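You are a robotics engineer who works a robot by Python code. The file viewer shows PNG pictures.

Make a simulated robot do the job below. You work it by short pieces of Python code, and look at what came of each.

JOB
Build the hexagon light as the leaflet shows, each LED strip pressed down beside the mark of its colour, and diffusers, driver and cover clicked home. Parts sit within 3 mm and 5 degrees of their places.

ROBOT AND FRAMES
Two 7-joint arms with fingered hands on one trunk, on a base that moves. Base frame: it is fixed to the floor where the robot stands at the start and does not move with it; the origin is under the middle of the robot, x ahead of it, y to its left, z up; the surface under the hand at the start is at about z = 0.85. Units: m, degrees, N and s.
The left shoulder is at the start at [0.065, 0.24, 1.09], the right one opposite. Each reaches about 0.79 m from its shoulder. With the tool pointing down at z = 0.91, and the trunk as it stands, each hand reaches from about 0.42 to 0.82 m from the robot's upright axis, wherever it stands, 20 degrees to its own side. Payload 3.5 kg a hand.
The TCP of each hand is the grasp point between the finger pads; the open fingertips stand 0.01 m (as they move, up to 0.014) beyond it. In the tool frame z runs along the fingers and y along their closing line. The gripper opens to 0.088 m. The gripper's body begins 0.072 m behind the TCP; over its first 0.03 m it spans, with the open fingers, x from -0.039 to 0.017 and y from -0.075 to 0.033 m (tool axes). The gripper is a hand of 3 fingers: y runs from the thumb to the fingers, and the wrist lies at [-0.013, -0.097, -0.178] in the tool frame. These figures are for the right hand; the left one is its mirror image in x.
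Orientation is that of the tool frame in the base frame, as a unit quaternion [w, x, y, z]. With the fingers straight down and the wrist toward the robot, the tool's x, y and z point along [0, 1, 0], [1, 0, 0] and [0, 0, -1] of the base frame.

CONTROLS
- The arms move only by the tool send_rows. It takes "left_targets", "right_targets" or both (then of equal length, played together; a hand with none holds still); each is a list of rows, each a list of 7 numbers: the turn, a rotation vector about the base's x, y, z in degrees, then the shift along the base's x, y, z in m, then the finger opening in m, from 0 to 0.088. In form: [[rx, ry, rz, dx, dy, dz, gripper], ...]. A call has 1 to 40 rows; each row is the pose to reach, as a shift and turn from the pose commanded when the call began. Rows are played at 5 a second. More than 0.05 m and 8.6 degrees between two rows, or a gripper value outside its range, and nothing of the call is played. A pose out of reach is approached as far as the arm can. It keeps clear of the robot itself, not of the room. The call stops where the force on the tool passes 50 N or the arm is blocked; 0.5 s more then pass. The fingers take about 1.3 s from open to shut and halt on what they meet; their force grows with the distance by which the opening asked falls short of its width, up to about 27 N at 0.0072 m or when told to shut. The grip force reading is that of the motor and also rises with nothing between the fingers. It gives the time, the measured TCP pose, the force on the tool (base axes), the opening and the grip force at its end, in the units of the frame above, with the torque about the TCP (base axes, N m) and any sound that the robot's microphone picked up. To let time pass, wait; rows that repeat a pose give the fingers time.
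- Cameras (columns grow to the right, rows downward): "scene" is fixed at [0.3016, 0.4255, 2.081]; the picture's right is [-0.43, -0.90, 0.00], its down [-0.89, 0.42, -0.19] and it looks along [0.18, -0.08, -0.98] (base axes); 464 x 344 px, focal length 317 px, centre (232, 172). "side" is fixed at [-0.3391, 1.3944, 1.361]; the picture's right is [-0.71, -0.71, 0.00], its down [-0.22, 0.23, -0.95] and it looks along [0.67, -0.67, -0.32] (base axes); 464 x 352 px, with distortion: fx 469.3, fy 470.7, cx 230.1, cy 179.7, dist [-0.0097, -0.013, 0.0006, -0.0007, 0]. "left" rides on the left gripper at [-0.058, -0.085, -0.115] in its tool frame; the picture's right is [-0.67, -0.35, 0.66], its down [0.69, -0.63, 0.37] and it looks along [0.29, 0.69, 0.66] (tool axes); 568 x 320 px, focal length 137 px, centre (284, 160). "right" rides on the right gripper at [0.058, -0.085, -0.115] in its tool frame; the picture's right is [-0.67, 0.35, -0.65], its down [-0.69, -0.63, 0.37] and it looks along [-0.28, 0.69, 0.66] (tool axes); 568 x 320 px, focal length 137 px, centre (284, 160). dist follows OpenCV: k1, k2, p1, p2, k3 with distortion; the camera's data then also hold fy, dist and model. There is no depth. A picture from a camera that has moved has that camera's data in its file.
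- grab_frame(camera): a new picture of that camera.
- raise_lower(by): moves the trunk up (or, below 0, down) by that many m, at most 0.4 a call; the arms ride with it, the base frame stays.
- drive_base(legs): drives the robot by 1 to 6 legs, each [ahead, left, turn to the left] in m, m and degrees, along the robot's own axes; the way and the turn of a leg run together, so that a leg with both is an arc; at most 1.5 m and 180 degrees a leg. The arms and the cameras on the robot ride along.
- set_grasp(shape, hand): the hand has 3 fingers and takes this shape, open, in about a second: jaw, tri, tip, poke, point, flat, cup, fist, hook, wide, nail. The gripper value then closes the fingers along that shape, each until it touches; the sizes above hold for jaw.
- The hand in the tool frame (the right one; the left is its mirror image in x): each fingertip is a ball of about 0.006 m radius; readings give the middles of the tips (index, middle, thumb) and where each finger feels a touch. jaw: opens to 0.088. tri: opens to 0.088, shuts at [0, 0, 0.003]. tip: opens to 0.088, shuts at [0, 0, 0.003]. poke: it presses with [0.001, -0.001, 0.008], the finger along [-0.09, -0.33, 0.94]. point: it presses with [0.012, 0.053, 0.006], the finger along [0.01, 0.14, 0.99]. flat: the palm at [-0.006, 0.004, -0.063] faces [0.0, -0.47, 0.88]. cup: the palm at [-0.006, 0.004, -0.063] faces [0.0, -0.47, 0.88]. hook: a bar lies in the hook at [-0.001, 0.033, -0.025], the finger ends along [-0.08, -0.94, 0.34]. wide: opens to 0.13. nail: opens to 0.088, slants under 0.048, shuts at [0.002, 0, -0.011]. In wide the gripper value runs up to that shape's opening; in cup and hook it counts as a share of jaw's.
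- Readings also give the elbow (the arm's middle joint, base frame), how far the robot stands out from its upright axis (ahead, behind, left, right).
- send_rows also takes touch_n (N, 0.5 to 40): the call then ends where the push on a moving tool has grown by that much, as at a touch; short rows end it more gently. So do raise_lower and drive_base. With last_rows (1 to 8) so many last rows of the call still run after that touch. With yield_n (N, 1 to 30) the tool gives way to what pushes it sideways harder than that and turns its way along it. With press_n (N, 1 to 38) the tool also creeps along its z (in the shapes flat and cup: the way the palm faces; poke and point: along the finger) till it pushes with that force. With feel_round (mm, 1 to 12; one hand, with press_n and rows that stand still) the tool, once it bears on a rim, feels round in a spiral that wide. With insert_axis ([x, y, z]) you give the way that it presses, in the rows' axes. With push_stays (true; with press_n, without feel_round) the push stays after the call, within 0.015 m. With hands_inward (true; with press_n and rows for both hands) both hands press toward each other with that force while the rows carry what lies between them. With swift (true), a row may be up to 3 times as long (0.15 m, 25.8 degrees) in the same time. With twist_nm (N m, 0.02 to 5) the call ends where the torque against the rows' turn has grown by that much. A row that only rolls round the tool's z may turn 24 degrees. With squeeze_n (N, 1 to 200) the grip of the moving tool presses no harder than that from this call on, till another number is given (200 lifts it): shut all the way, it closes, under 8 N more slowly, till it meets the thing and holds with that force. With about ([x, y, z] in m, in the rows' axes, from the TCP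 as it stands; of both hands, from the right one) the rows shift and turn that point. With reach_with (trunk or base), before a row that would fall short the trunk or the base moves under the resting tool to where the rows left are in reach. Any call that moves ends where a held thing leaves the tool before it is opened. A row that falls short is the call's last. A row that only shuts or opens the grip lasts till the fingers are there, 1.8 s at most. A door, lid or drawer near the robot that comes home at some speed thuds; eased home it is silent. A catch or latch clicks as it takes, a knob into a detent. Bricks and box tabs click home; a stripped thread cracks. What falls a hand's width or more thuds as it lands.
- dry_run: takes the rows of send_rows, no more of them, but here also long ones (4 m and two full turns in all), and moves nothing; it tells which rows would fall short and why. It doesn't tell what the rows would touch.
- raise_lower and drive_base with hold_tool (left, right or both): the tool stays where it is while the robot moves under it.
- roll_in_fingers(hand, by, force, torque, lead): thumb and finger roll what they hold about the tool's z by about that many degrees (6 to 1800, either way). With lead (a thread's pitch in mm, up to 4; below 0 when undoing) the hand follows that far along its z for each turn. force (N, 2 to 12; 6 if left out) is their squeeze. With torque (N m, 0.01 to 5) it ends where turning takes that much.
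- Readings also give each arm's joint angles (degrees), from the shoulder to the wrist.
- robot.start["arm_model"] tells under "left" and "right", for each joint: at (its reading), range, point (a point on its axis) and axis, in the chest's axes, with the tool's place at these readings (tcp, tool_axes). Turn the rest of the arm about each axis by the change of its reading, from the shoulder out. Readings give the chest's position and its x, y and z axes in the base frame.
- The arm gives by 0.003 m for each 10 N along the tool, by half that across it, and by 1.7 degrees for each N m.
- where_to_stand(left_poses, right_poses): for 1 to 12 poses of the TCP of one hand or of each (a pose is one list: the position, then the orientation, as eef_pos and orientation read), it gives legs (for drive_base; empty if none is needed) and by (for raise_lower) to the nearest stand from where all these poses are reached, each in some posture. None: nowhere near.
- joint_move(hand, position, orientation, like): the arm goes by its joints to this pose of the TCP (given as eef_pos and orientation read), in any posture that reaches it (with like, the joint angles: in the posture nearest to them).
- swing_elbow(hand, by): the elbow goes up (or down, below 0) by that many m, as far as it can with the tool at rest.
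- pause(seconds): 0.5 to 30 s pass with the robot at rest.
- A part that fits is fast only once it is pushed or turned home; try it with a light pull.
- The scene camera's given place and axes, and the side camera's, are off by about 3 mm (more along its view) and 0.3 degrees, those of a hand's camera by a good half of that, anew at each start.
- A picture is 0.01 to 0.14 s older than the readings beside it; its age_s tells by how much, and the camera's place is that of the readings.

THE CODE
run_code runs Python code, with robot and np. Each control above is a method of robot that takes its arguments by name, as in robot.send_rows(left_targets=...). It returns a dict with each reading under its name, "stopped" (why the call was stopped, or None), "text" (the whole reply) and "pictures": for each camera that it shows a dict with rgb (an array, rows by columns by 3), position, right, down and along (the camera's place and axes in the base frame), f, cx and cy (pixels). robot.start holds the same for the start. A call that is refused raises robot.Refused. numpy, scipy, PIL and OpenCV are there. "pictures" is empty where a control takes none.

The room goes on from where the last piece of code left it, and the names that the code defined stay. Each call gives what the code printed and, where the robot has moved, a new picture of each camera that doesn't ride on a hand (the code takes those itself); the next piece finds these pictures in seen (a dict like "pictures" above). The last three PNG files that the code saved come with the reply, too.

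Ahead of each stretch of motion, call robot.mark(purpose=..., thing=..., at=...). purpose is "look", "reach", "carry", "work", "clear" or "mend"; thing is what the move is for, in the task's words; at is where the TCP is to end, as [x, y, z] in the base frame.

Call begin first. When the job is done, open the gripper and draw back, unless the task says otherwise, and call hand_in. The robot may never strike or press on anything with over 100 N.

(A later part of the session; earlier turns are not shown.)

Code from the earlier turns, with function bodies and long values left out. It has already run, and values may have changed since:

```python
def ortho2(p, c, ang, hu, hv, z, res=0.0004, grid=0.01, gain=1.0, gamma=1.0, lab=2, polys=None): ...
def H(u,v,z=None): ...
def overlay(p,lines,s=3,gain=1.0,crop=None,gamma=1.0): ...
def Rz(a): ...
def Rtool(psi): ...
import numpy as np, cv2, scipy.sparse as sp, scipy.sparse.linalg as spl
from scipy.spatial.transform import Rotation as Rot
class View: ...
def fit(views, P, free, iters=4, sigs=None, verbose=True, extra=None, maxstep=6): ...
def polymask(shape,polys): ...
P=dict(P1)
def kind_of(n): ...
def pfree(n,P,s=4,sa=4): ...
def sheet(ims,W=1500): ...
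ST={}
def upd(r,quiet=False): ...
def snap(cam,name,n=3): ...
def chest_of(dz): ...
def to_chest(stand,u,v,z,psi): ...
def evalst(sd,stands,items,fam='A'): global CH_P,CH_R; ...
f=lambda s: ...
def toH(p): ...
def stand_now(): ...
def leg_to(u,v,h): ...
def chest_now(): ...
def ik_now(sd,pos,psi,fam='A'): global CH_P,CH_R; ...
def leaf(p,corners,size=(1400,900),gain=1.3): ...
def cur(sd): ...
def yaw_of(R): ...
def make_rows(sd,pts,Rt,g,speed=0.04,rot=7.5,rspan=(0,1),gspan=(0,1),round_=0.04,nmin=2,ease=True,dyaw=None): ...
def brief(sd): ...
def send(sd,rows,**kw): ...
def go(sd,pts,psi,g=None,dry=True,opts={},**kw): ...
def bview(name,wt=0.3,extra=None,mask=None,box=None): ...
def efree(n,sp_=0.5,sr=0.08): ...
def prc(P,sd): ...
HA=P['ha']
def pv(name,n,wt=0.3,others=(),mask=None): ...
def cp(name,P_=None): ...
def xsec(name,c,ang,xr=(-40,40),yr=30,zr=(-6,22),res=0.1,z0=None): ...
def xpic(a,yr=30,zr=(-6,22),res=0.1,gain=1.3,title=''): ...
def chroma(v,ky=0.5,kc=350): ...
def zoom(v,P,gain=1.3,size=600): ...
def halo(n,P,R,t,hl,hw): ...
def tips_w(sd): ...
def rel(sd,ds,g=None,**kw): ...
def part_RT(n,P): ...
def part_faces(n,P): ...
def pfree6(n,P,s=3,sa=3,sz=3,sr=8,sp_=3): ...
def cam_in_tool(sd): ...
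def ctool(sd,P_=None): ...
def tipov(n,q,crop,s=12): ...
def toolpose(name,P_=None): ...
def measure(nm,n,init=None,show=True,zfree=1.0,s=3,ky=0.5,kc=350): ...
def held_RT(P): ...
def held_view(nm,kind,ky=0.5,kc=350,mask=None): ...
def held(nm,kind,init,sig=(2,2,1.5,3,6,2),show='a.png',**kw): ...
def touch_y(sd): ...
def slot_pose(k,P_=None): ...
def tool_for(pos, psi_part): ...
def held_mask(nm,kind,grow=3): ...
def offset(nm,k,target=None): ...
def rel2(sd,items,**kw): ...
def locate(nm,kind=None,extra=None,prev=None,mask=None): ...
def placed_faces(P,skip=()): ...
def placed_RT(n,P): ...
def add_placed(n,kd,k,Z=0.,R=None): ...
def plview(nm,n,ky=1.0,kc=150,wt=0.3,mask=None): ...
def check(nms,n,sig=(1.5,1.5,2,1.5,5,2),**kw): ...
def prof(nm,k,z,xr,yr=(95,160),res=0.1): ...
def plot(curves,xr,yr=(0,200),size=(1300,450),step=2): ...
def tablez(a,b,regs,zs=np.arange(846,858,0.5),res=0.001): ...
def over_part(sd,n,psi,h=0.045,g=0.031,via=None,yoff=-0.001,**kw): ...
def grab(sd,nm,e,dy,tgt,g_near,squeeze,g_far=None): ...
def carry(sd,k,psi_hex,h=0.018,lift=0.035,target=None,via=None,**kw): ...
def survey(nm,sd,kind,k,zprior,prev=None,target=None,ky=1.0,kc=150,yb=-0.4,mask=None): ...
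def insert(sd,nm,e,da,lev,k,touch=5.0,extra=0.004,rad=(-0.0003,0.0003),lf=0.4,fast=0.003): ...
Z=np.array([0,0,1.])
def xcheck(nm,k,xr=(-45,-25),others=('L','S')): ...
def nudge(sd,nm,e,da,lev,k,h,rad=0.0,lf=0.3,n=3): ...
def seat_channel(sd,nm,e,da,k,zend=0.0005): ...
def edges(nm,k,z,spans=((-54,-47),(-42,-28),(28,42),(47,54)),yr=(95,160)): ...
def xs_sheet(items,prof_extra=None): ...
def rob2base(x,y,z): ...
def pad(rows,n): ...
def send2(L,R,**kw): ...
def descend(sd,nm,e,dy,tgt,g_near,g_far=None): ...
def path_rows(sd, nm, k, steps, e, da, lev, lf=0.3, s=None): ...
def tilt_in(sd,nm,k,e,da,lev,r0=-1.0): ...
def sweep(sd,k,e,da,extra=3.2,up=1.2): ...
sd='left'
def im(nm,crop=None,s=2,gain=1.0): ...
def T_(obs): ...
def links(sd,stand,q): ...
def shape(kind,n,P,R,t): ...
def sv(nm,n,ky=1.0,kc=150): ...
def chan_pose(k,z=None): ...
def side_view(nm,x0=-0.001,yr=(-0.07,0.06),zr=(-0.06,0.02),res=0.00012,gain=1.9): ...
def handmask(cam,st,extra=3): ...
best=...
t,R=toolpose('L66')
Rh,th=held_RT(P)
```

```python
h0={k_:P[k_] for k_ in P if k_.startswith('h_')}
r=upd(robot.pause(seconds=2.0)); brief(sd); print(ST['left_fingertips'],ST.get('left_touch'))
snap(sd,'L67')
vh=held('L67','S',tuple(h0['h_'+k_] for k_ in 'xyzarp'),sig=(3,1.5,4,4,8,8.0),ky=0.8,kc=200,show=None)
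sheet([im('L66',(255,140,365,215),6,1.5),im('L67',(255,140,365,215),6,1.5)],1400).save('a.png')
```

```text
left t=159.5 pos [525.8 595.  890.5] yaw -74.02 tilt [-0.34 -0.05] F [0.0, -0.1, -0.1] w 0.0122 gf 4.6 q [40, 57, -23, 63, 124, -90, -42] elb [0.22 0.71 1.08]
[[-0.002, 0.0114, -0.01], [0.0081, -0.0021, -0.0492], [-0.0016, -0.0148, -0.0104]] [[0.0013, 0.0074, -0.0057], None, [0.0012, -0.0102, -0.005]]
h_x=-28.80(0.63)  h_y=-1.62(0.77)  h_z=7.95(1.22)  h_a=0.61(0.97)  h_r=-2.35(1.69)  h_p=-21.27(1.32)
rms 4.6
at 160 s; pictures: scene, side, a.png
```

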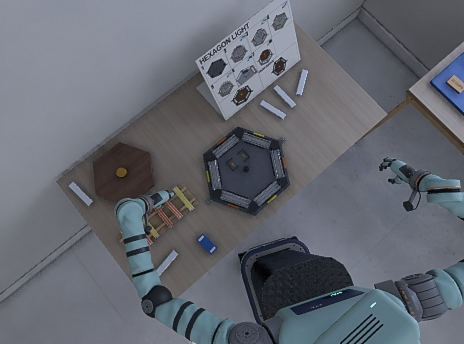

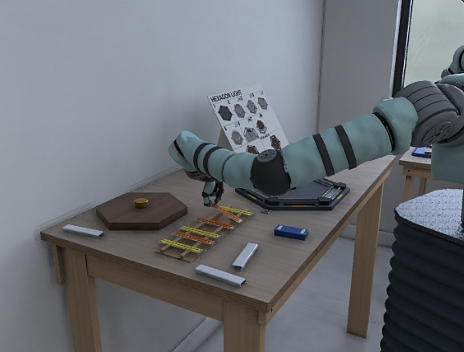

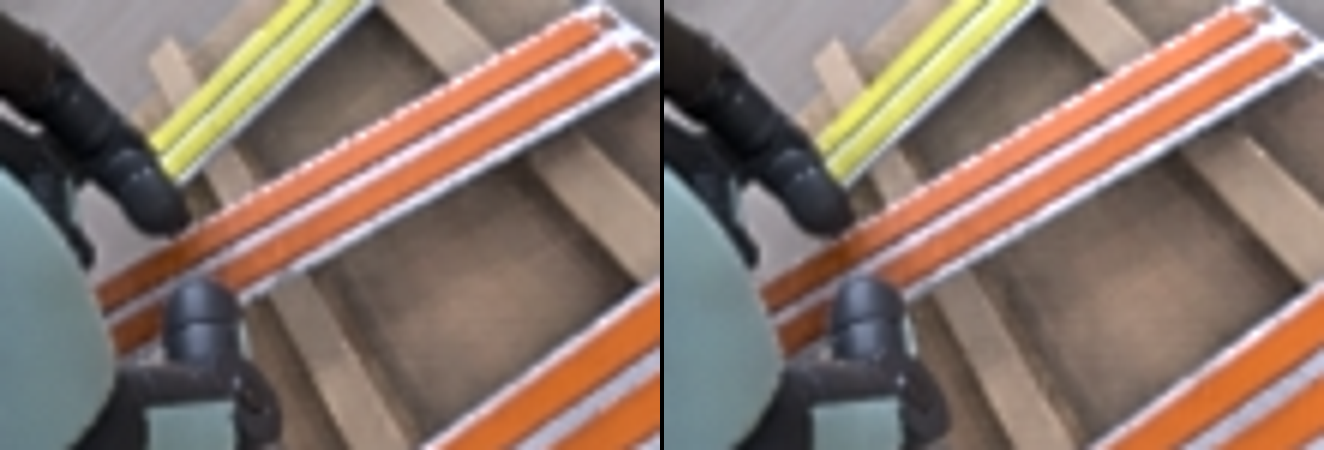

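```python
def low_end():
    Rh,th=held_RT(P); a=th+Rh@np.array([-P['sl']*1e-3,0,0]); b=th+Rh@np.array([P['sl']*1e-3,0,0]); return a if a[0]<b[0] else b
def carry_strip(sd,k,psi_hex,zE=18,tE=53,lift=0.034,via=None,speed=0.032):
    c,a=chan_pose(k,0); psi=HA+psi_hex-P['h_a']; ex=Rtool(HA+psi_hex)[:,0]
    t=c-ex*tE*1e-3+Z*zE*1e-3-Rtool(psi)@low_end()
    p,_=cur(sd); zt_=max(p[2]+lift,t[2]+0.012)
    return go(sd,[[p[0],p[1],zt_]]+[[*v[:2],zt_] for v in (via or [])]+[[t[0],t[1],zt_],t],psi,rspan=(0.1,0.9),round_=0.025,speed=speed,rot=6)
def strip_state(nm,sd,k,prev=None,init=None,sig=(2,1.0,3,3,5,6),show=True,take=True):
    if take: snap(sd,nm)
    init=init or (P['h_x'],touch_y(sd)-1.2,P['h_z'],P['h_a'],0,P['h_p'])
    vh=held(nm,'S',init,sig=sig,ky=0.8,kc=200,show=None)
    v=locate(nm,'S',extra=placed_faces,prev=prev)
    t,R=toolpose(nm); Rh,th=held_RT(P); c,a=chan_pose(k,0); er=Rz(a)[:,0]; et=Rz(a)[:,1]; s=np.sign(-R[:,0]@et)
    F=np.stack([er,s*et,Z]); E=F@(t+R@low_end()-c)*1000; G=F@(t+R@(2*th-low_end())-c)*1000
    print('low end (r,t,z)',np.round(E,1),' high end',np.round(G,1),' tool',np.round(F@(t-c)*1000,1),'thumb side r sign',int(np.sign(-R[:,1]@er)))
    if show:
        b=vh.box; vv=View(v.p,v.cam,v.build,(max(b[0]-25,0),max(b[1]-15,0),min(b[2]+25,568),min(b[3]+25,320)),v.mask,name=nm)
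        sheet([zoom(vh,P,1.5,700),zoom(vv,P,1.7,750)]).save('a.png')
    return E,G,F
P['h_a']=0.3
k=120
r=carry_strip(sd,k,-60)
E,G,F=strip_state('L68',sd,k)
```

```text
STOPPED: stopped in row 8 (left hand): the held thing left the tool; the commanded pose is now the measured one
left t=161.4 pos [482.2 481.4 924.9] yaw -57.70 tilt [0. 0.] F [0.3, 0.0, -0.9] w 0.0000 gf 0.0 q [36, 62, -29, 98, 101, -71, 0] elb [0.2  0.73 1.09]
    {"left joints allow a turn about the tool's z of": [240.0, -110.0], 'stopped in row 8 (left hand)': 'the held thing left the tool; the commanded pose is now the measured one'}
h_x=-28.84(1.85)  h_y=-5.19(0.89)  h_z=7.93(1.89)  h_a=-1.95(2.38)  h_r=2.40(4.28)  h_p=-28.00(3.60)
rms 13.4
L68 cam err [ 0.44 -1.43 -0.09 -0.   -0.06 -0.03] rms 4.0 tool [480.1 480.  925.2]
low end (r,t,z) [ 68.6 -55.9  25.4]  high end [  43.5 -152.2   78.3]  tool [  44.6 -131.    59.8] thumb side r sign 1
at 161 s; pictures: scene, side, a.png
```

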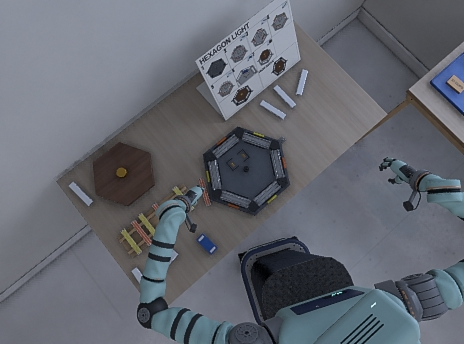

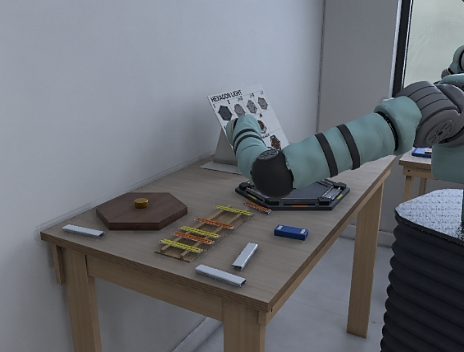

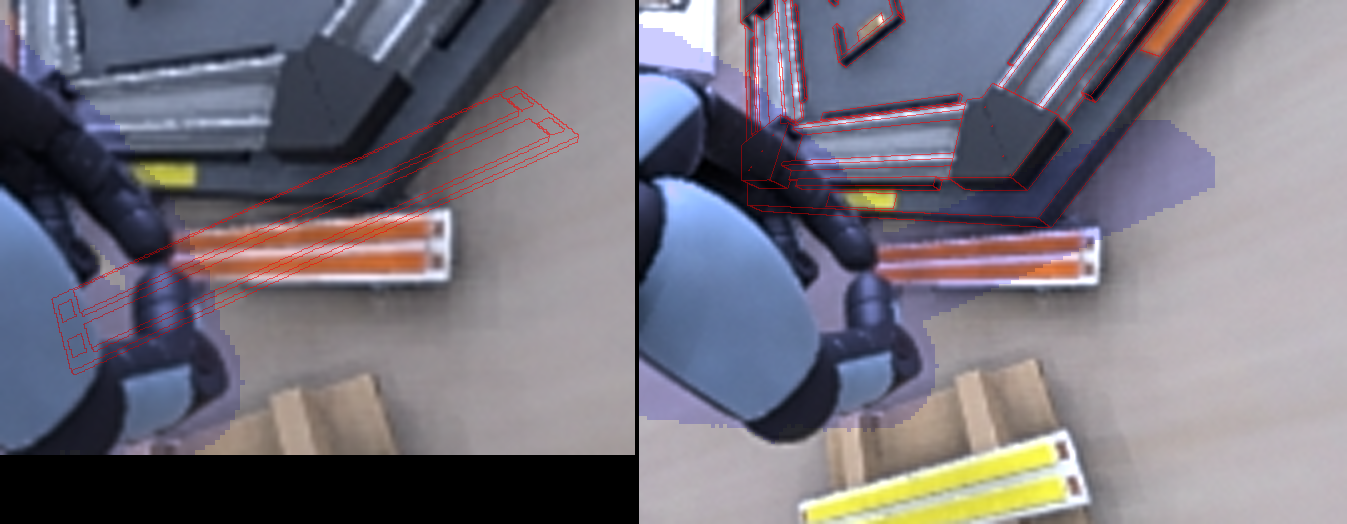

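```python
snap('side','D68',n=8); snap('scene','S68',n=8)
for i in range(6): P['D68e%d'%i]=P['D21e%d'%i]; P['S68e%d'%i]=P['S21e%d'%i]
sheet([im('L68',(240,140,380,250),6,1.5),im('D68',(225,180,295,230),9,1.7)],1500).save('a.png')
ortho2(cp('L68'),H(0.0,0.19,0),HA,0.09,0.07,(P['zt']+6)*1e-3,res=0.0002,gain=1.5).save('b.png')
c=H(0.0,0.19,0)
sheet([ortho2(cp(n),c,HA,0.03,0.03,(P['zt']+3)*1e-3,res=0.00015,gain=1.6,lab=1) for n in ('L54','L56','L58')]).save('c.png')
```

```text
at 161 s; pictures: a.png, b.png, c.png
```

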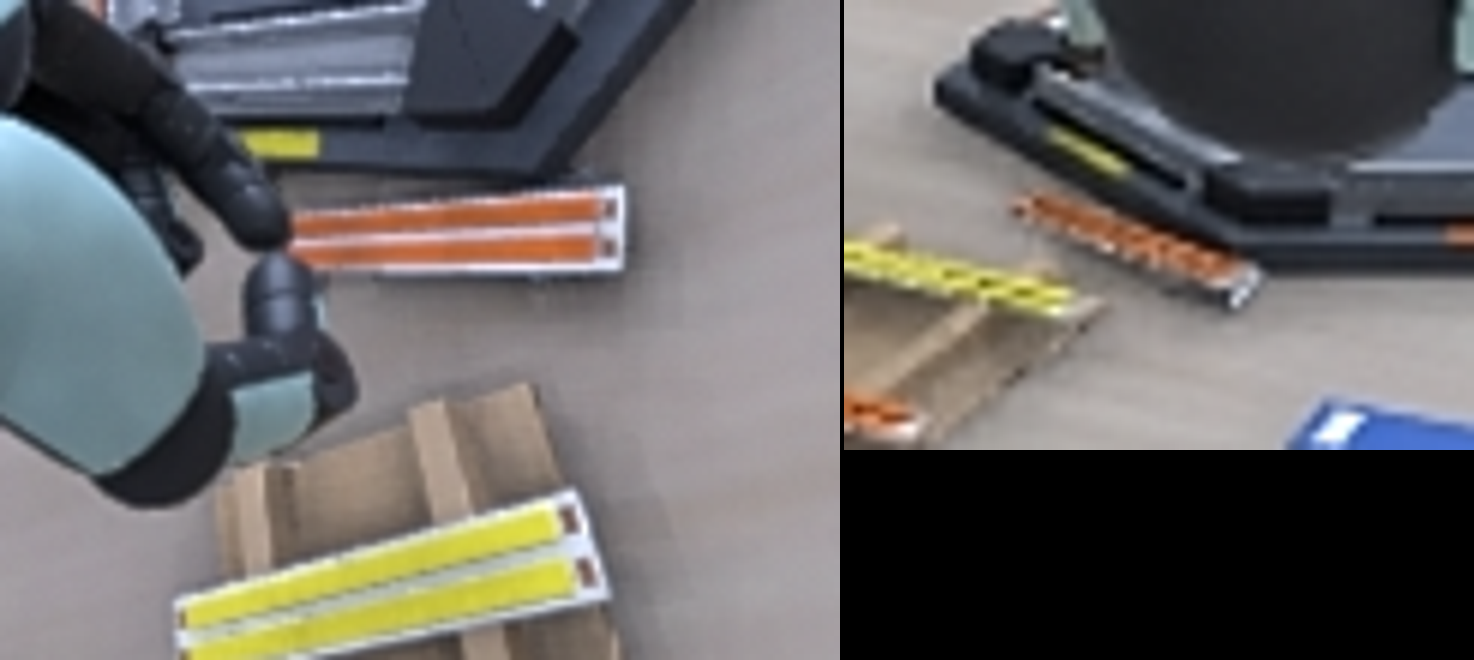

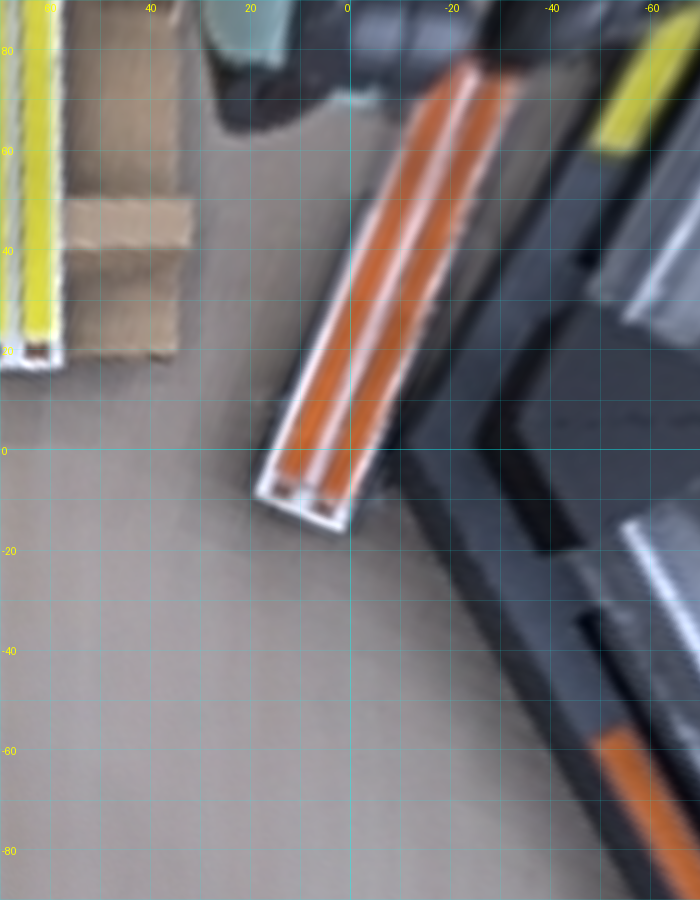

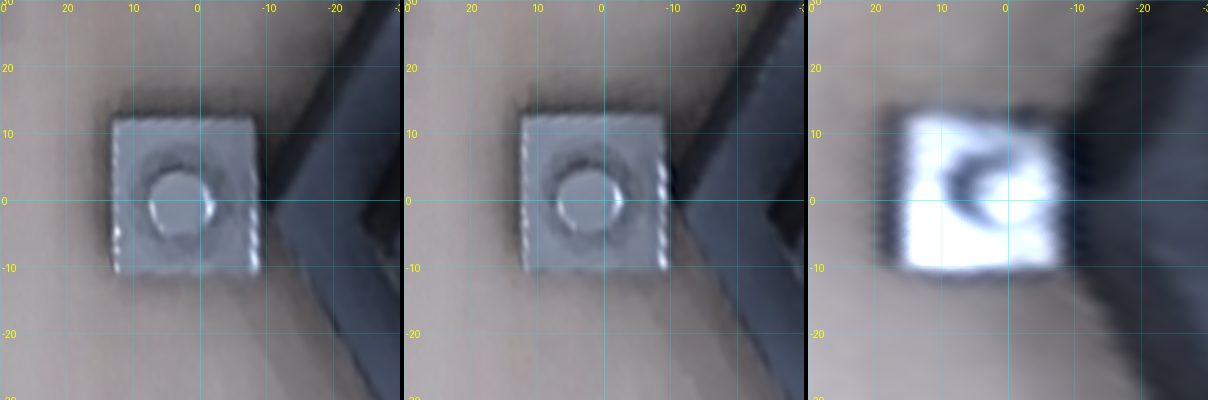

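```python
c=H(0.040,0.1785,0); P.update(O1_x=c[0]*1000,O1_y=c[1]*1000,O1_a=HA-22.5,O1_z=3.0-P['sz'],O1_r=0.,O1_p=3.0)
for nm in ('D68','S68'):
    v=bview(nm,extra=placed_faces)
vs=[sv('L68','O1',0.8,200),sv('S68','O1',0.8,200),sv('D68','O1',0.8,200)]
fr=pfree6('O1',P,4,3,2,4,2.5)
Pz,sds=fit(vs[:1],P,fr,7,sigs=[2,1.6,1.2,0.8],verbose=False); prc(Pz,sds); print([round(v.rms,1) for v in vs[:1]])
for k_ in fr: P[k_]=Pz[k_]
R_,t_=part_RT('O1',P)
for s in (-56.3,0,56.3):
    X=t_+R_@np.array([s*1e-3,0,0]); print(s,np.round(np.array(toH(X))*1000,1),'z-zt %.1f'%(X[2]*1000-P['zt']))
sheet([zoom(vs[0],P,1.4,800)]).save('a.png')
Ls=[([t_+R_@np.array([a*56.3,b*9,2])*1e-3 for a,b in ((1,1),(1,-1),(-1,-1),(-1,1),(1,1))],'cyan')]
sheet([overlay(cp('D68'),Ls,12,1.7,(235,190,285,222)),overlay(cp('S68'),Ls,12,1.7,(185,170,225,215))]).save('b.png')
```

```text
O1_x=498.06(0.42)  O1_y=451.07(0.23)  O1_a=-8.09(0.31)  O1_z=-8.95(0.61)  O1_r=-0.62(1.84)  O1_p=4.32(0.76)
[4.3]
-56.3 [-12.8 201.3] z-zt 6.5
0 [ 38.9 179.2] z-zt 2.2
56.3 [ 90.5 157.2] z-zt -2.0
at 161 s; pictures: a.png, b.png
```

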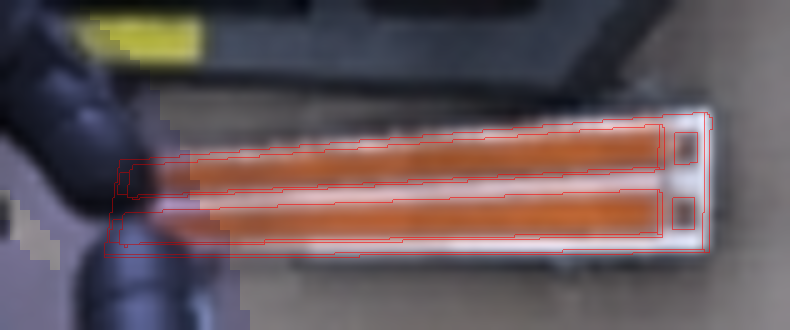

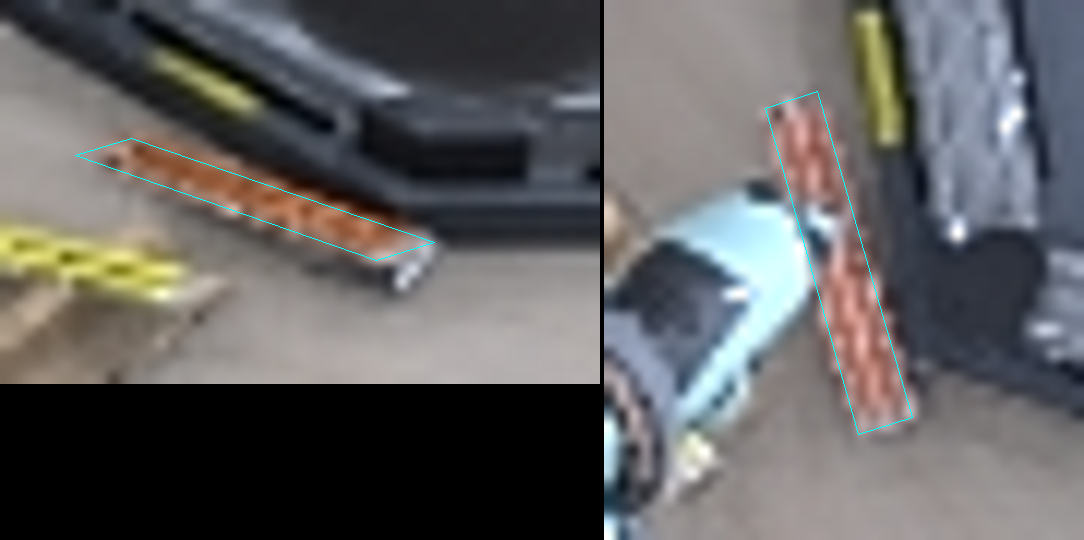

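```python
P.update(O1_z=2.7-P['sz'],O1_p=3.2,O1_r=0.)
R_,t_=part_RT('O1',P); pp=t_+R_@np.array([0.020,0,0.0035]); print(np.round(pp*1000,1))
psi=HA-78
robot.mark(purpose='mend',thing='first orange strip',at=[float(pp[0]),float(pp[1]),0.853])
t=pp-Rtool(psi)@np.array([-0.0026,-0.0018,-0.0061])+Z*0.013
p,_=cur(sd)
r=go(sd,[[*(p+(t-p)*0.85)[:2],0.897],t],psi,0.0,speed=0.03)
snap(sd,'L69'); v=locate('L69',extra=placed_faces)
v=sv('L69','O1',0.8,200); fr=pfree6('O1',P,2,2,1,2,1)
Pz,sds=fit([v],P,fr,6,sigs=[1.6,1.2,0.8],verbose=False); prc(Pz,sds)
t,R=toolpose('L69'); R_,t_=part_RT('O1',Pz); pp=t_+R_@np.array([0.020,0,0.0035]); e=R.T@(pp-t); print('press point in tool',np.round(e*1000,1),ST['left_fingertips'])
zoom(v,Pz,1.4,800).save('a.png')
```

```text
[518.  448.2 859.6]
left t=162.9 pos [520.8 447.6 866.8] yaw -63.18 tilt [0.11 0.03] F [0.4, 0.6, 0.0] w 0.0000 gf 5.0 q [42, 49, -33, 80, 99, -70, -15] elb [0.24 0.68 1.05]
    {"left joints allow a turn about the tool's z of": [70.0, -180.0]}
L69 cam err [ 1.27 -1.39 -0.02  0.02 -0.12 -0.02] rms 3.9 tool [518.2 446.  867.9]
O1_x=497.69(0.21)  O1_y=451.18(0.17)  O1_a=-7.56(0.24)  O1_z=-9.13(0.48)  O1_r=0.25(1.14)  O1_p=3.10(0.70)
press point in tool [ 0.6 -2.5  8.9] [[-0.0041, 0.0031, -0.0111], [0.008, -0.0021, -0.0468], [-0.0019, -0.0058, -0.0121]]
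at 163 s; pictures: scene, side, a.png
```

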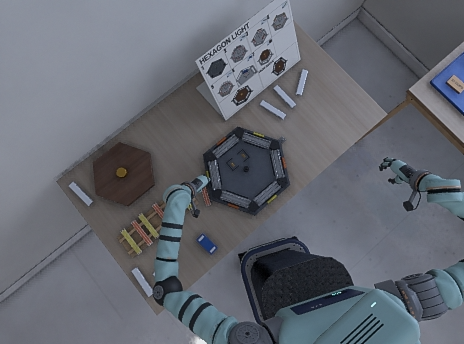

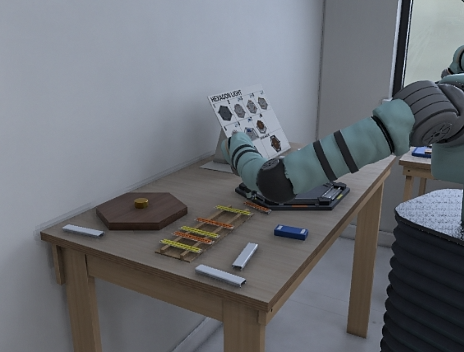

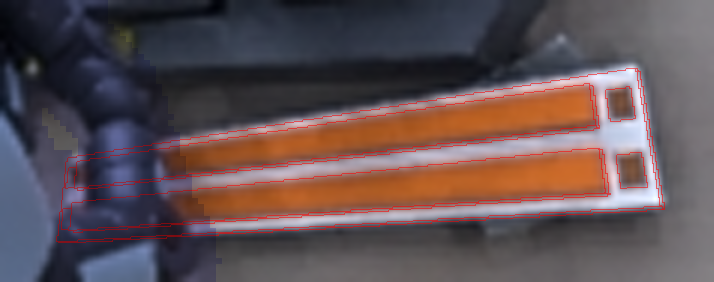

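```python
for k_ in fr: P[k_]=Pz[k_]
d=R@(e-np.array([-0.002,-0.0026,-0.0066]))
r=rel(sd,[d*[0.7,0.7,0]-Z*0.007,d*[1,1,0]+Z*(d[2]+0.002)])
r=rel(sd,[Z*0]*5,press_n=2.5)
print(ST['left_fingertips'],ST.get('left_touch'))
snap(sd,'L70'); v=locate('L70',extra=placed_faces,prev='L69')
v=sv('L70','O1',0.8,200); fr=pfree6('O1',P,1,1,0.6,2,0.6)
Pz,sds=fit([v],P,fr,6,sigs=[1.6,1.2,0.8],verbose=False); prc(Pz,sds)
t,R=toolpose('L70'); R_,t_=part_RT('O1',Pz); pp=t_+R_@np.array([0.019,0,0.0]); e=R.T@(pp-t); print('underside in tool',np.round(e*1000,1))
zoom(v,Pz,1.4,800).save('a.png')
```

```text
left t=163.8 pos [522.8 447.1 853.9] yaw -63.18 tilt [0.11 0.03] F [-0.2, 0.3, 0.1] w 0.0000 gf 5.3 q [41, 48, -33, 78, 98, -69, -17] elb [0.23 0.68 1.04]
    {"left joints allow a turn about the tool's z of": [70.0, -170.0]}
left t=164.9 pos [523.8 448.1 850.8] yaw -63.18 tilt [0. 0.] F [0.4, 1.3, 2.9] w 0.0000 gf 5.4 q [41, 48, -33, 78, 98, -69, -17] elb [0.24 0.67 1.05]
    {'left_mean force': [0.22, 0.43, 0.61], 'left_touch': [[-0.007, 0.0229, -0.0113], None, None], 'right_mean force': [0.0, -0.12, 0.28], "left joints allow a turn about the tool's z of": [60.0, -170.0]}
[[-0.0041, 0.0031, -0.0111], [0.008, -0.0021, -0.0468], [-0.0019, -0.0058, -0.0121]] [[-0.007, 0.0229, -0.0113], None, None]
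L70 cam err [ 1.2  -2.32 -1.48  0.14 -0.19 -0.01] rms 3.4 tool [521.2 446.9 851.3]
O1_x=497.94(0.18)  O1_y=451.06(0.18)  O1_a=-7.74(0.22)  O1_z=-9.20(0.38)  O1_r=0.80(1.04)  O1_p=3.27(0.49)
underside in tool [-3.2 -3.4 -4.2]
at 165 s; pictures: scene, side, a.png
```

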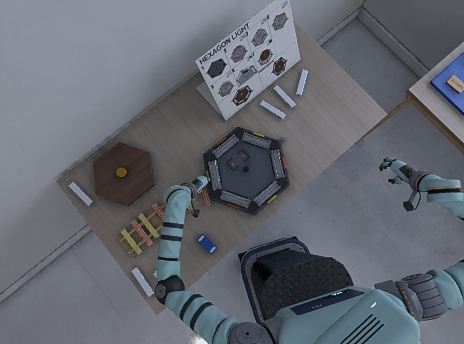

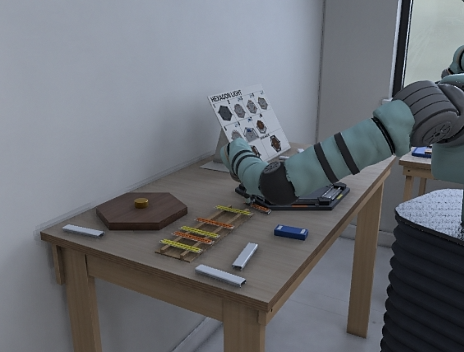

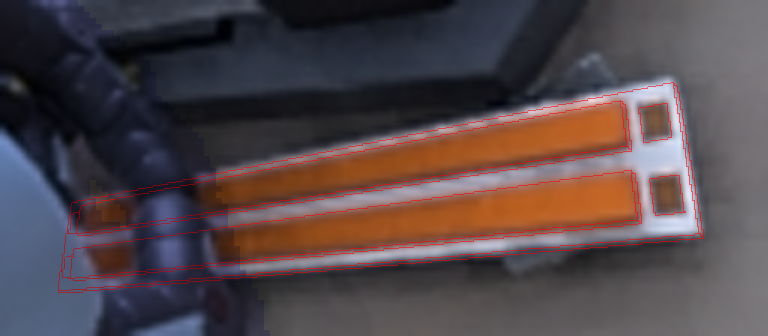

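```python
def about_rows(sd,pv_tool,items):
    # items: (rotvec base deg, shift of pivot, g)
    _,R=cur(sd); a=R@np.array(pv_tool)
    return [(np.array(rv,float),np.array(d)+a-Rot.from_rotvec(np.radians(rv)).apply(a),g) for rv,d,g in items]
_,R=cur(sd); rv=-11*R[:,0]
r=rel2(sd,about_rows(sd,(-0.003,-0.0013,-0.005),[(rv*0.5,Z*0.001,0),(rv,Z*0.001-R[:,1]*0.001,0)]))
r=rel(sd,[Z*0]*5,press_n=2.5,insert_axis=[0,0,-1])
print(ST['left_fingertips'],ST.get('left_touch'))
snap(sd,'L71'); v=locate('L71',extra=placed_faces,prev='L70')
v=sv('L71','O1',0.8,200); fr=pfree6('O1',P,1,1,0.6,2,0.6)
Pz,sds=fit([v],P,fr,6,sigs=[1.6,1.2,0.8],verbose=False); prc(Pz,sds)
t,R=toolpose('L71'); R_,t_=part_RT('O1',Pz)
for c_ in ST.get('left_touch') or []:
    if c_: print('touch in strip frame',np.round(R_.T@(t+R@np.array(c_)-t_)*1000,1))
for c_ in ST['left_fingertips']: print('tip in strip frame',np.round(R_.T@(t+R@np.array(c_)-t_)*1000,1))
zoom(v,Pz,1.4,800).save('a.png')
```

```text
left t=165.7 pos [522.8 446.7 852.2] yaw -63.29 tilt [-9.71 -4.78] F [-0.8, 0.2, 1.7] w 0.0000 gf 5.2 q [35, 47, -26, 78, 103, -62, -30] elb [0.21 0.68 1.03]
    {"left joints allow a turn about the tool's z of": [80.0, -190.0]}
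left t=166.8 pos [522.9 446.6 852.1] yaw -63.29 tilt [-9.6  -4.76] F [-0.3, 0.0, 1.5] w 0.0000 gf 4.8 q [35, 47, -26, 78, 103, -62, -30] elb [0.21 0.68 1.03]
    {'left_mean force': [-0.72, 0.1, 2.7], 'right_mean force': [0.26, -0.05, -0.14], "left joints allow a turn about the tool's z of": [80.0, -190.0]}
[[-0.0041, 0.0031, -0.0111], [0.008, -0.0021, -0.0468], [-0.0019, -0.0058, -0.0121]] [[-0.007, 0.0229, -0.0113], None, None]
L71 cam err [ 0.53 -2.72  0.85  0.18  0.01  0.07] rms 4.5 tool [521.2 446.7 852.8]
O1_x=497.86(0.24)  O1_y=451.16(0.30)  O1_a=-7.70(0.33)  O1_z=-8.97(0.40)  O1_r=-2.65(0.88)  O1_p=3.30(0.46)
touch in strip frame [ 28.7 -22.6  12.2]
tip in strip frame [20.4 -4.7  8.5]
tip in strip frame [21.7 10.3 43.4]
tip in strip frame [17.2  3.9  8. ]
at 167 s; pictures: scene, side, a.png
```

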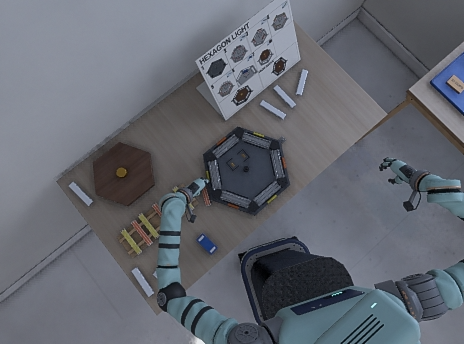

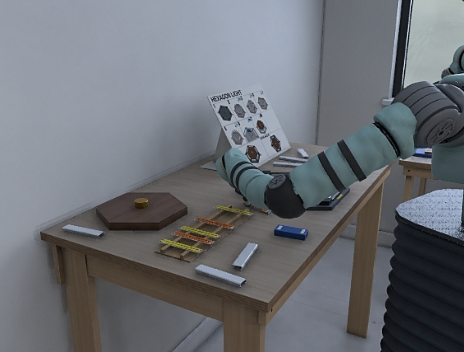

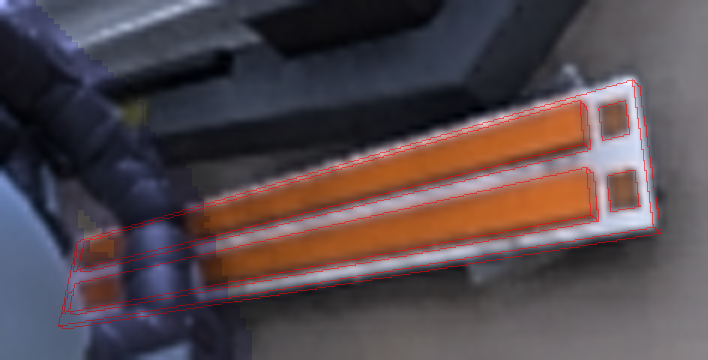

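```python
_upd0=upd
def upd(r):
    for s_ in ('left','right'):
        if 'left_eef_pos' in r: ST.pop(s_+'_touch',None)
    return _upd0(r)
d=Rz(HA)@np.array([0.026,0.0125,0])
r=rel(sd,[d*f for f in (0.08,0.22,0.4,0.6,0.78,0.92,1,1)],press_n=2.5,insert_axis=[0,0,-1])
print(ST.get('left_touch'))
snap(sd,'L72'); v=locate('L72',extra=placed_faces,prev='L71')
im('L72',(240,130,400,260),7,1.5).save('a.png')
ortho2(cp('L72'),H(0.05,0.19,0),HA,0.085,0.07,(P['zt']+4)*1e-3,res=0.0002,gain=1.5).save('b.png')
```

```text
left t=168.9 pos [545.3 466.9 848.3] yaw -63.29 tilt [-9.71 -4.78] F [-0.6, 0.1, -0.6] w 0.0000 gf 5.2 q [37, 45, -25, 70, 107, -65, -36] elb [0.22 0.67 1.03]
    {"left joints allow a turn about the tool's z of": [50.0, -180.0]}
None
L72 cam err [ 0.74 -3.02 -0.28  0.17 -0.04  0.08] rms 4.7 tool [543.1 465.2 848.3]
at 169 s; pictures: scene, side, a.png, b.png
```

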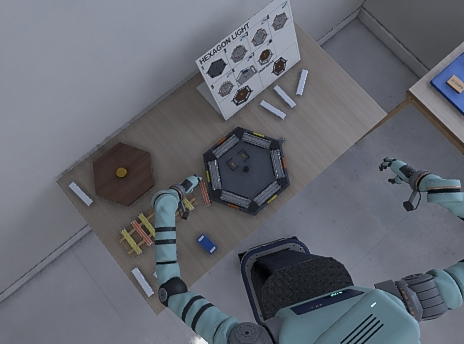

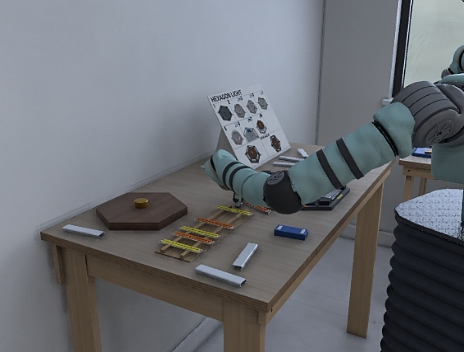

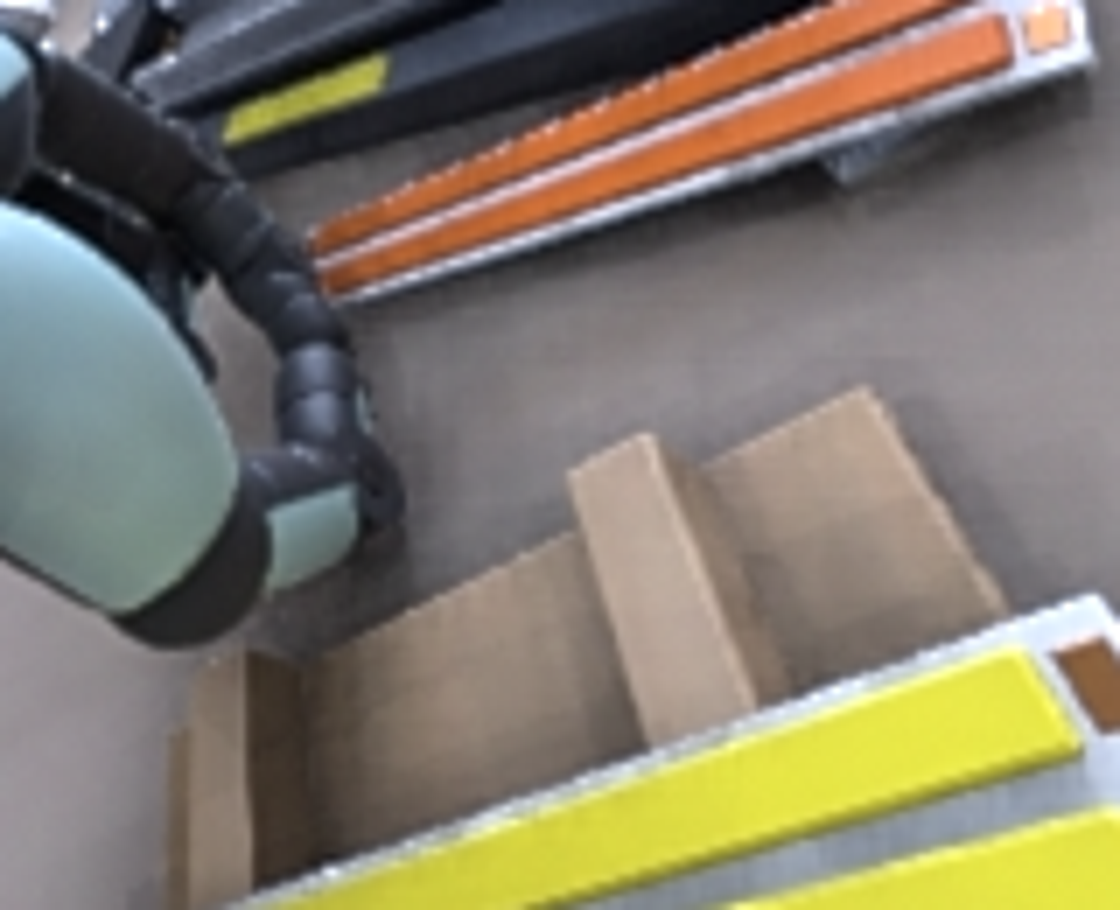

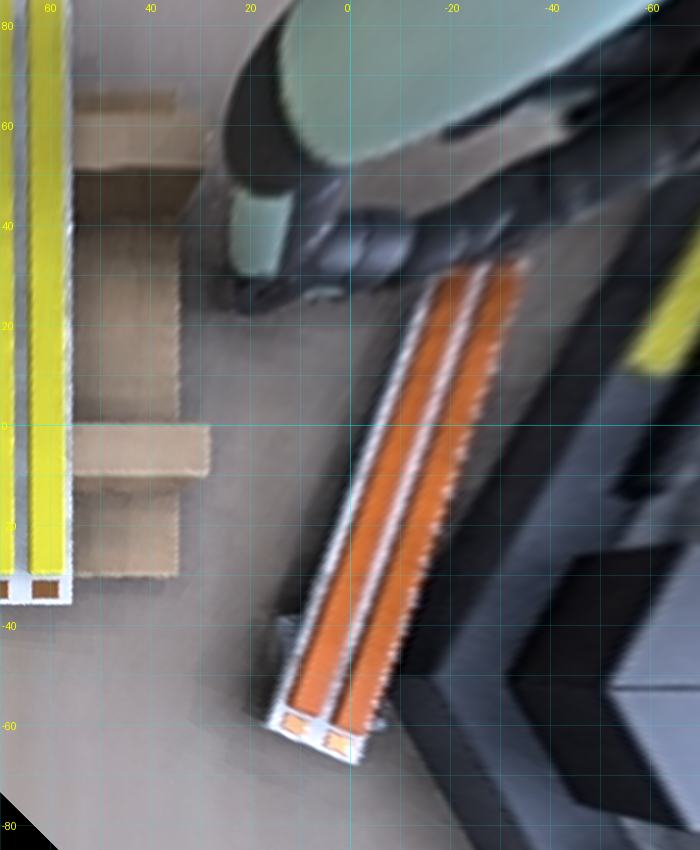

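```python
R_,t_=part_RT('O1',P); pp=t_+R_@np.array([0.016,0,0.0035])
psi=HA-85
t=pp+Z*0.028; p,_=cur(sd)
r=go(sd,[p+Z*0.028,t],psi,0.0,speed=0.03,rot=5,round_=0.015)
r=upd(robot.set_grasp(shape='poke',hand='left')); brief(sd); print(ST['left_fingertips'],ST['left_width'])
snap(sd,'L73'); im('L73',(200,110,400,280),6,1.5).save('a.png')
```

```text
left t=170.0 pos [513.3 449.4 885. ] yaw -69.85 tilt [-0.09 -0.13] F [0.2, -0.1, 0.6] w 0.0000 gf 4.9 q [43, 51, -32, 81, 105, -75, -19] elb [0.23 0.69 1.06]
    {"left joints allow a turn about the tool's z of": [80.0, -140.0]}
left t=171.6 pos [513.5 449.5 885.3] yaw -69.85 tilt [-0.23 -0.04] F [0.4, -0.4, 0.3] w 0.0000 gf 0.1 q [43, 51, -32, 81, 106, -75, -19] elb [0.23 0.69 1.06]
[[-0.0016, 0.0051, 0.0038], [0.0061, -0.0025, -0.0369], [-0.009, 0.0023, -0.0315]] 0.0
at 172 s; pictures: scene, side, a.png
```

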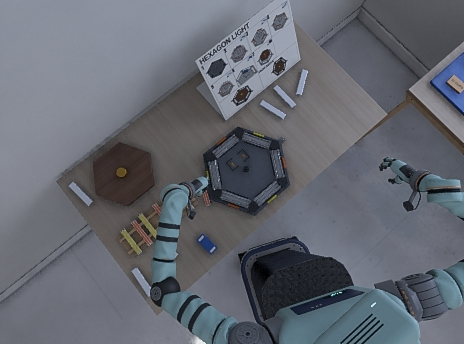

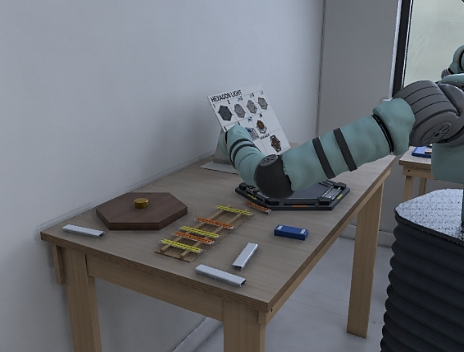

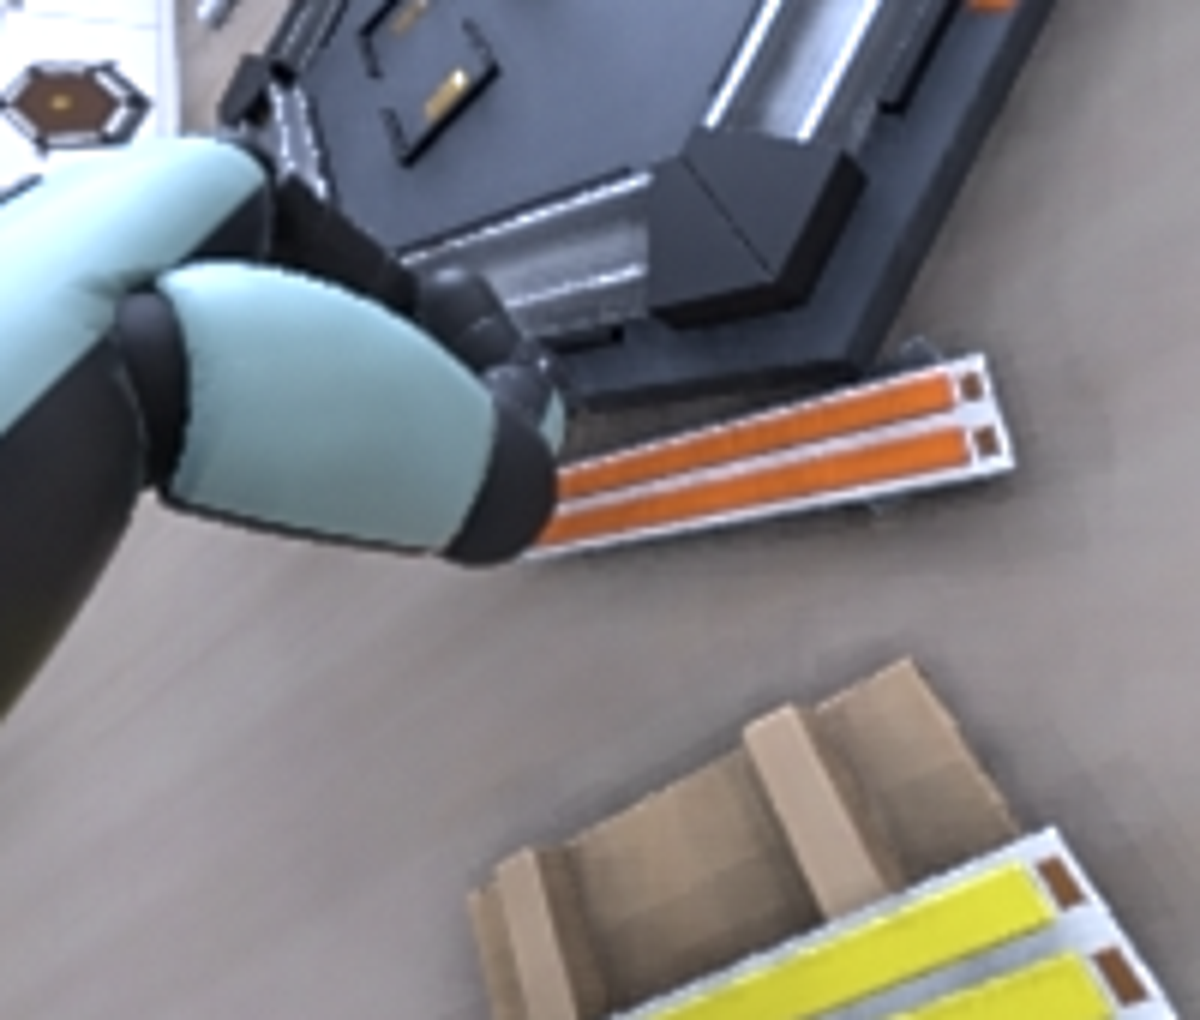

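```python
_hm1=handmask
def handmask(cam,st,extra=3):
    if st.get(cam+'_shape','jaw')=='poke':
        sg=1 if cam=='left' else -1
        body=np.array([(0,128),(76,132),(150,163),(175,148),(205,135),(240,128),(252,138),(272,151),(285,155),(297,175),(297,198),(285,208),(260,206),(224,200),(205,228),(184,252),(178,295),(150,320),(0,320)],float)
        if sg<0: body[:,0]=568-body[:,0]
        return polymask((320,568),[body])>0
    return _hm1(cam,st,extra)
v=locate('L73',extra=placed_faces)
v=sv('L73','O1',0.8,200); fr=pfree6('O1',P,1.5,1.5,0.6,2,0.6)
Pz,sds=fit([v],P,fr,6,sigs=[1.6,1.2,0.8],verbose=False); prc(Pz,sds)
for k_ in fr: P[k_]=Pz[k_]
t,R=toolpose('L73'); R_,t_=part_RT('O1',P); pp=t_+R_@np.array([0.016,0,0.0035])
BALL=np.array([-0.0023,0.004,0.0022])
d=pp+Z*0.0075-(t+R@BALL); print(np.round(d*1000,1)); rv=-15*R[:,0]
r=rel2(sd,about_rows(sd,BALL,[(rv*f,d*[f,f,h],0) for f,h in ((0.35,0.25),(0.75,0.6),(1,0.88),(1,1))]))
r=rel(sd,[Z*0]*5,press_n=3,insert_axis=[0,0,-1])
snap(sd,'L74'); v=locate('L74',extra=placed_faces,prev='L73'); t,R=toolpose('L74')
for c_ in ST.get('left_touch') or []:
    if c_: print('touch',c_,'in strip frame',np.round(R_.T@(t+R@np.array(c_)-t_)*1000,1))
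print('tip',ST['left_fingertips'][0],np.round(R_.T@(t+R@np.array(ST['left_fingertips'][0])-t_)*1000,1))
```

```text
L73 cam err [ 1.5  -2.09 -0.3   0.18 -0.14  0.01] rms 4.7 tool [511.4 448.4 886.5]
O1_x=498.42(0.23)  O1_y=451.60(0.21)  O1_a=-7.70(0.22)  O1_z=-9.27(0.46)  O1_r=0.14(1.22)  O1_p=3.21(0.52)
[  3.8   5.6 -17.8]
left t=172.8 pos [517.8 455.7 865.8] yaw -69.81 tilt [-14.09  -5.43] F [0.0, -1.1, 0.5] w 0.0000 gf 0.1 q [34, 47, -22, 77, 114, -68, -40] elb [0.21 0.69 1.03]
    {"left joints allow a turn about the tool's z of": [200.0, -210.0]}
left t=174.0 pos [516.9 455.5 863.3] yaw -69.81 tilt [-14.09  -5.43] F [-1.0, 0.0, 3.0] w 0.0000 gf 0.0 q [33, 47, -22, 76, 113, -67, -40] elb [0.21 0.68 1.02]
    {'left_mean force': [0.14, -0.36, 0.75], 'left_touch': [[-0.004, 0.0029, 0.0091], None, None], 'right_mean force': [0.03, 0.04, -0.05], "left joints allow a turn about the tool's z of": [200.0, -200.0]}
L74 cam err [ 0.69 -1.49  0.22  0.1  -0.09  0.07] rms 4.9 tool [514.7 453.2 864.8]
touch [-0.004, 0.0029, 0.0091] in strip frame [14.8 -2.7  1.1]
tip [-0.0029, 0.0009, 0.0029] [13.8  1.   6.5]
at 174 s; pictures: scene, side
```

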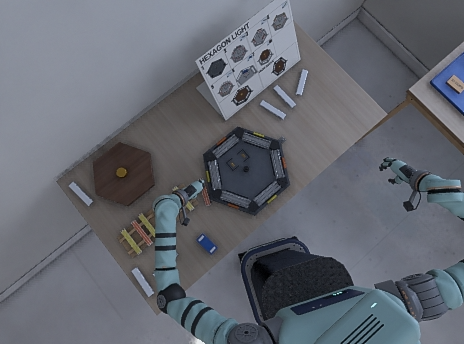

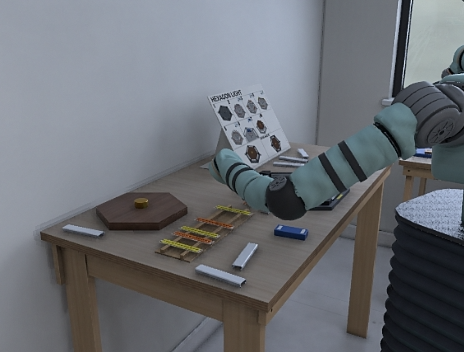

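```python
d=Rz(HA)@np.array([0.026,0.0115,0])
r=rel(sd,[d*f for f in (0.06,0.16,0.25)],press_n=3,insert_axis=[0,0,-1])
snap(sd,'L75'); v=locate('L75',extra=placed_faces,prev='L74')
sheet([ortho2(cp(n),H(0.03,0.19,0),HA,0.06,0.05,(P['zt']+7)*1e-3,res=0.00016,gain=1.5) for n in ('L74','L75')]).save('a.png')
```

```text
left t=175.1 pos [521.9 460.1 863.2] yaw -69.93 tilt [-14.1   -5.41] F [-0.8, 0.1, 0.6] w 0.0000 gf 0.1 q [34, 46, -22, 74, 114, -68, -41] elb [0.21 0.68 1.03]
    {'left_touch': [[-0.0041, 0.0034, 0.0089], None, None], "left joints allow a turn about the tool's z of": [80.0, -200.0]}
L75 cam err [-0.53 -2.39  1.2   0.1  -0.07  0.11] rms 5.0 tool [519.5 457.5 864.6]
at 175 s; pictures: scene, side, a.png
```

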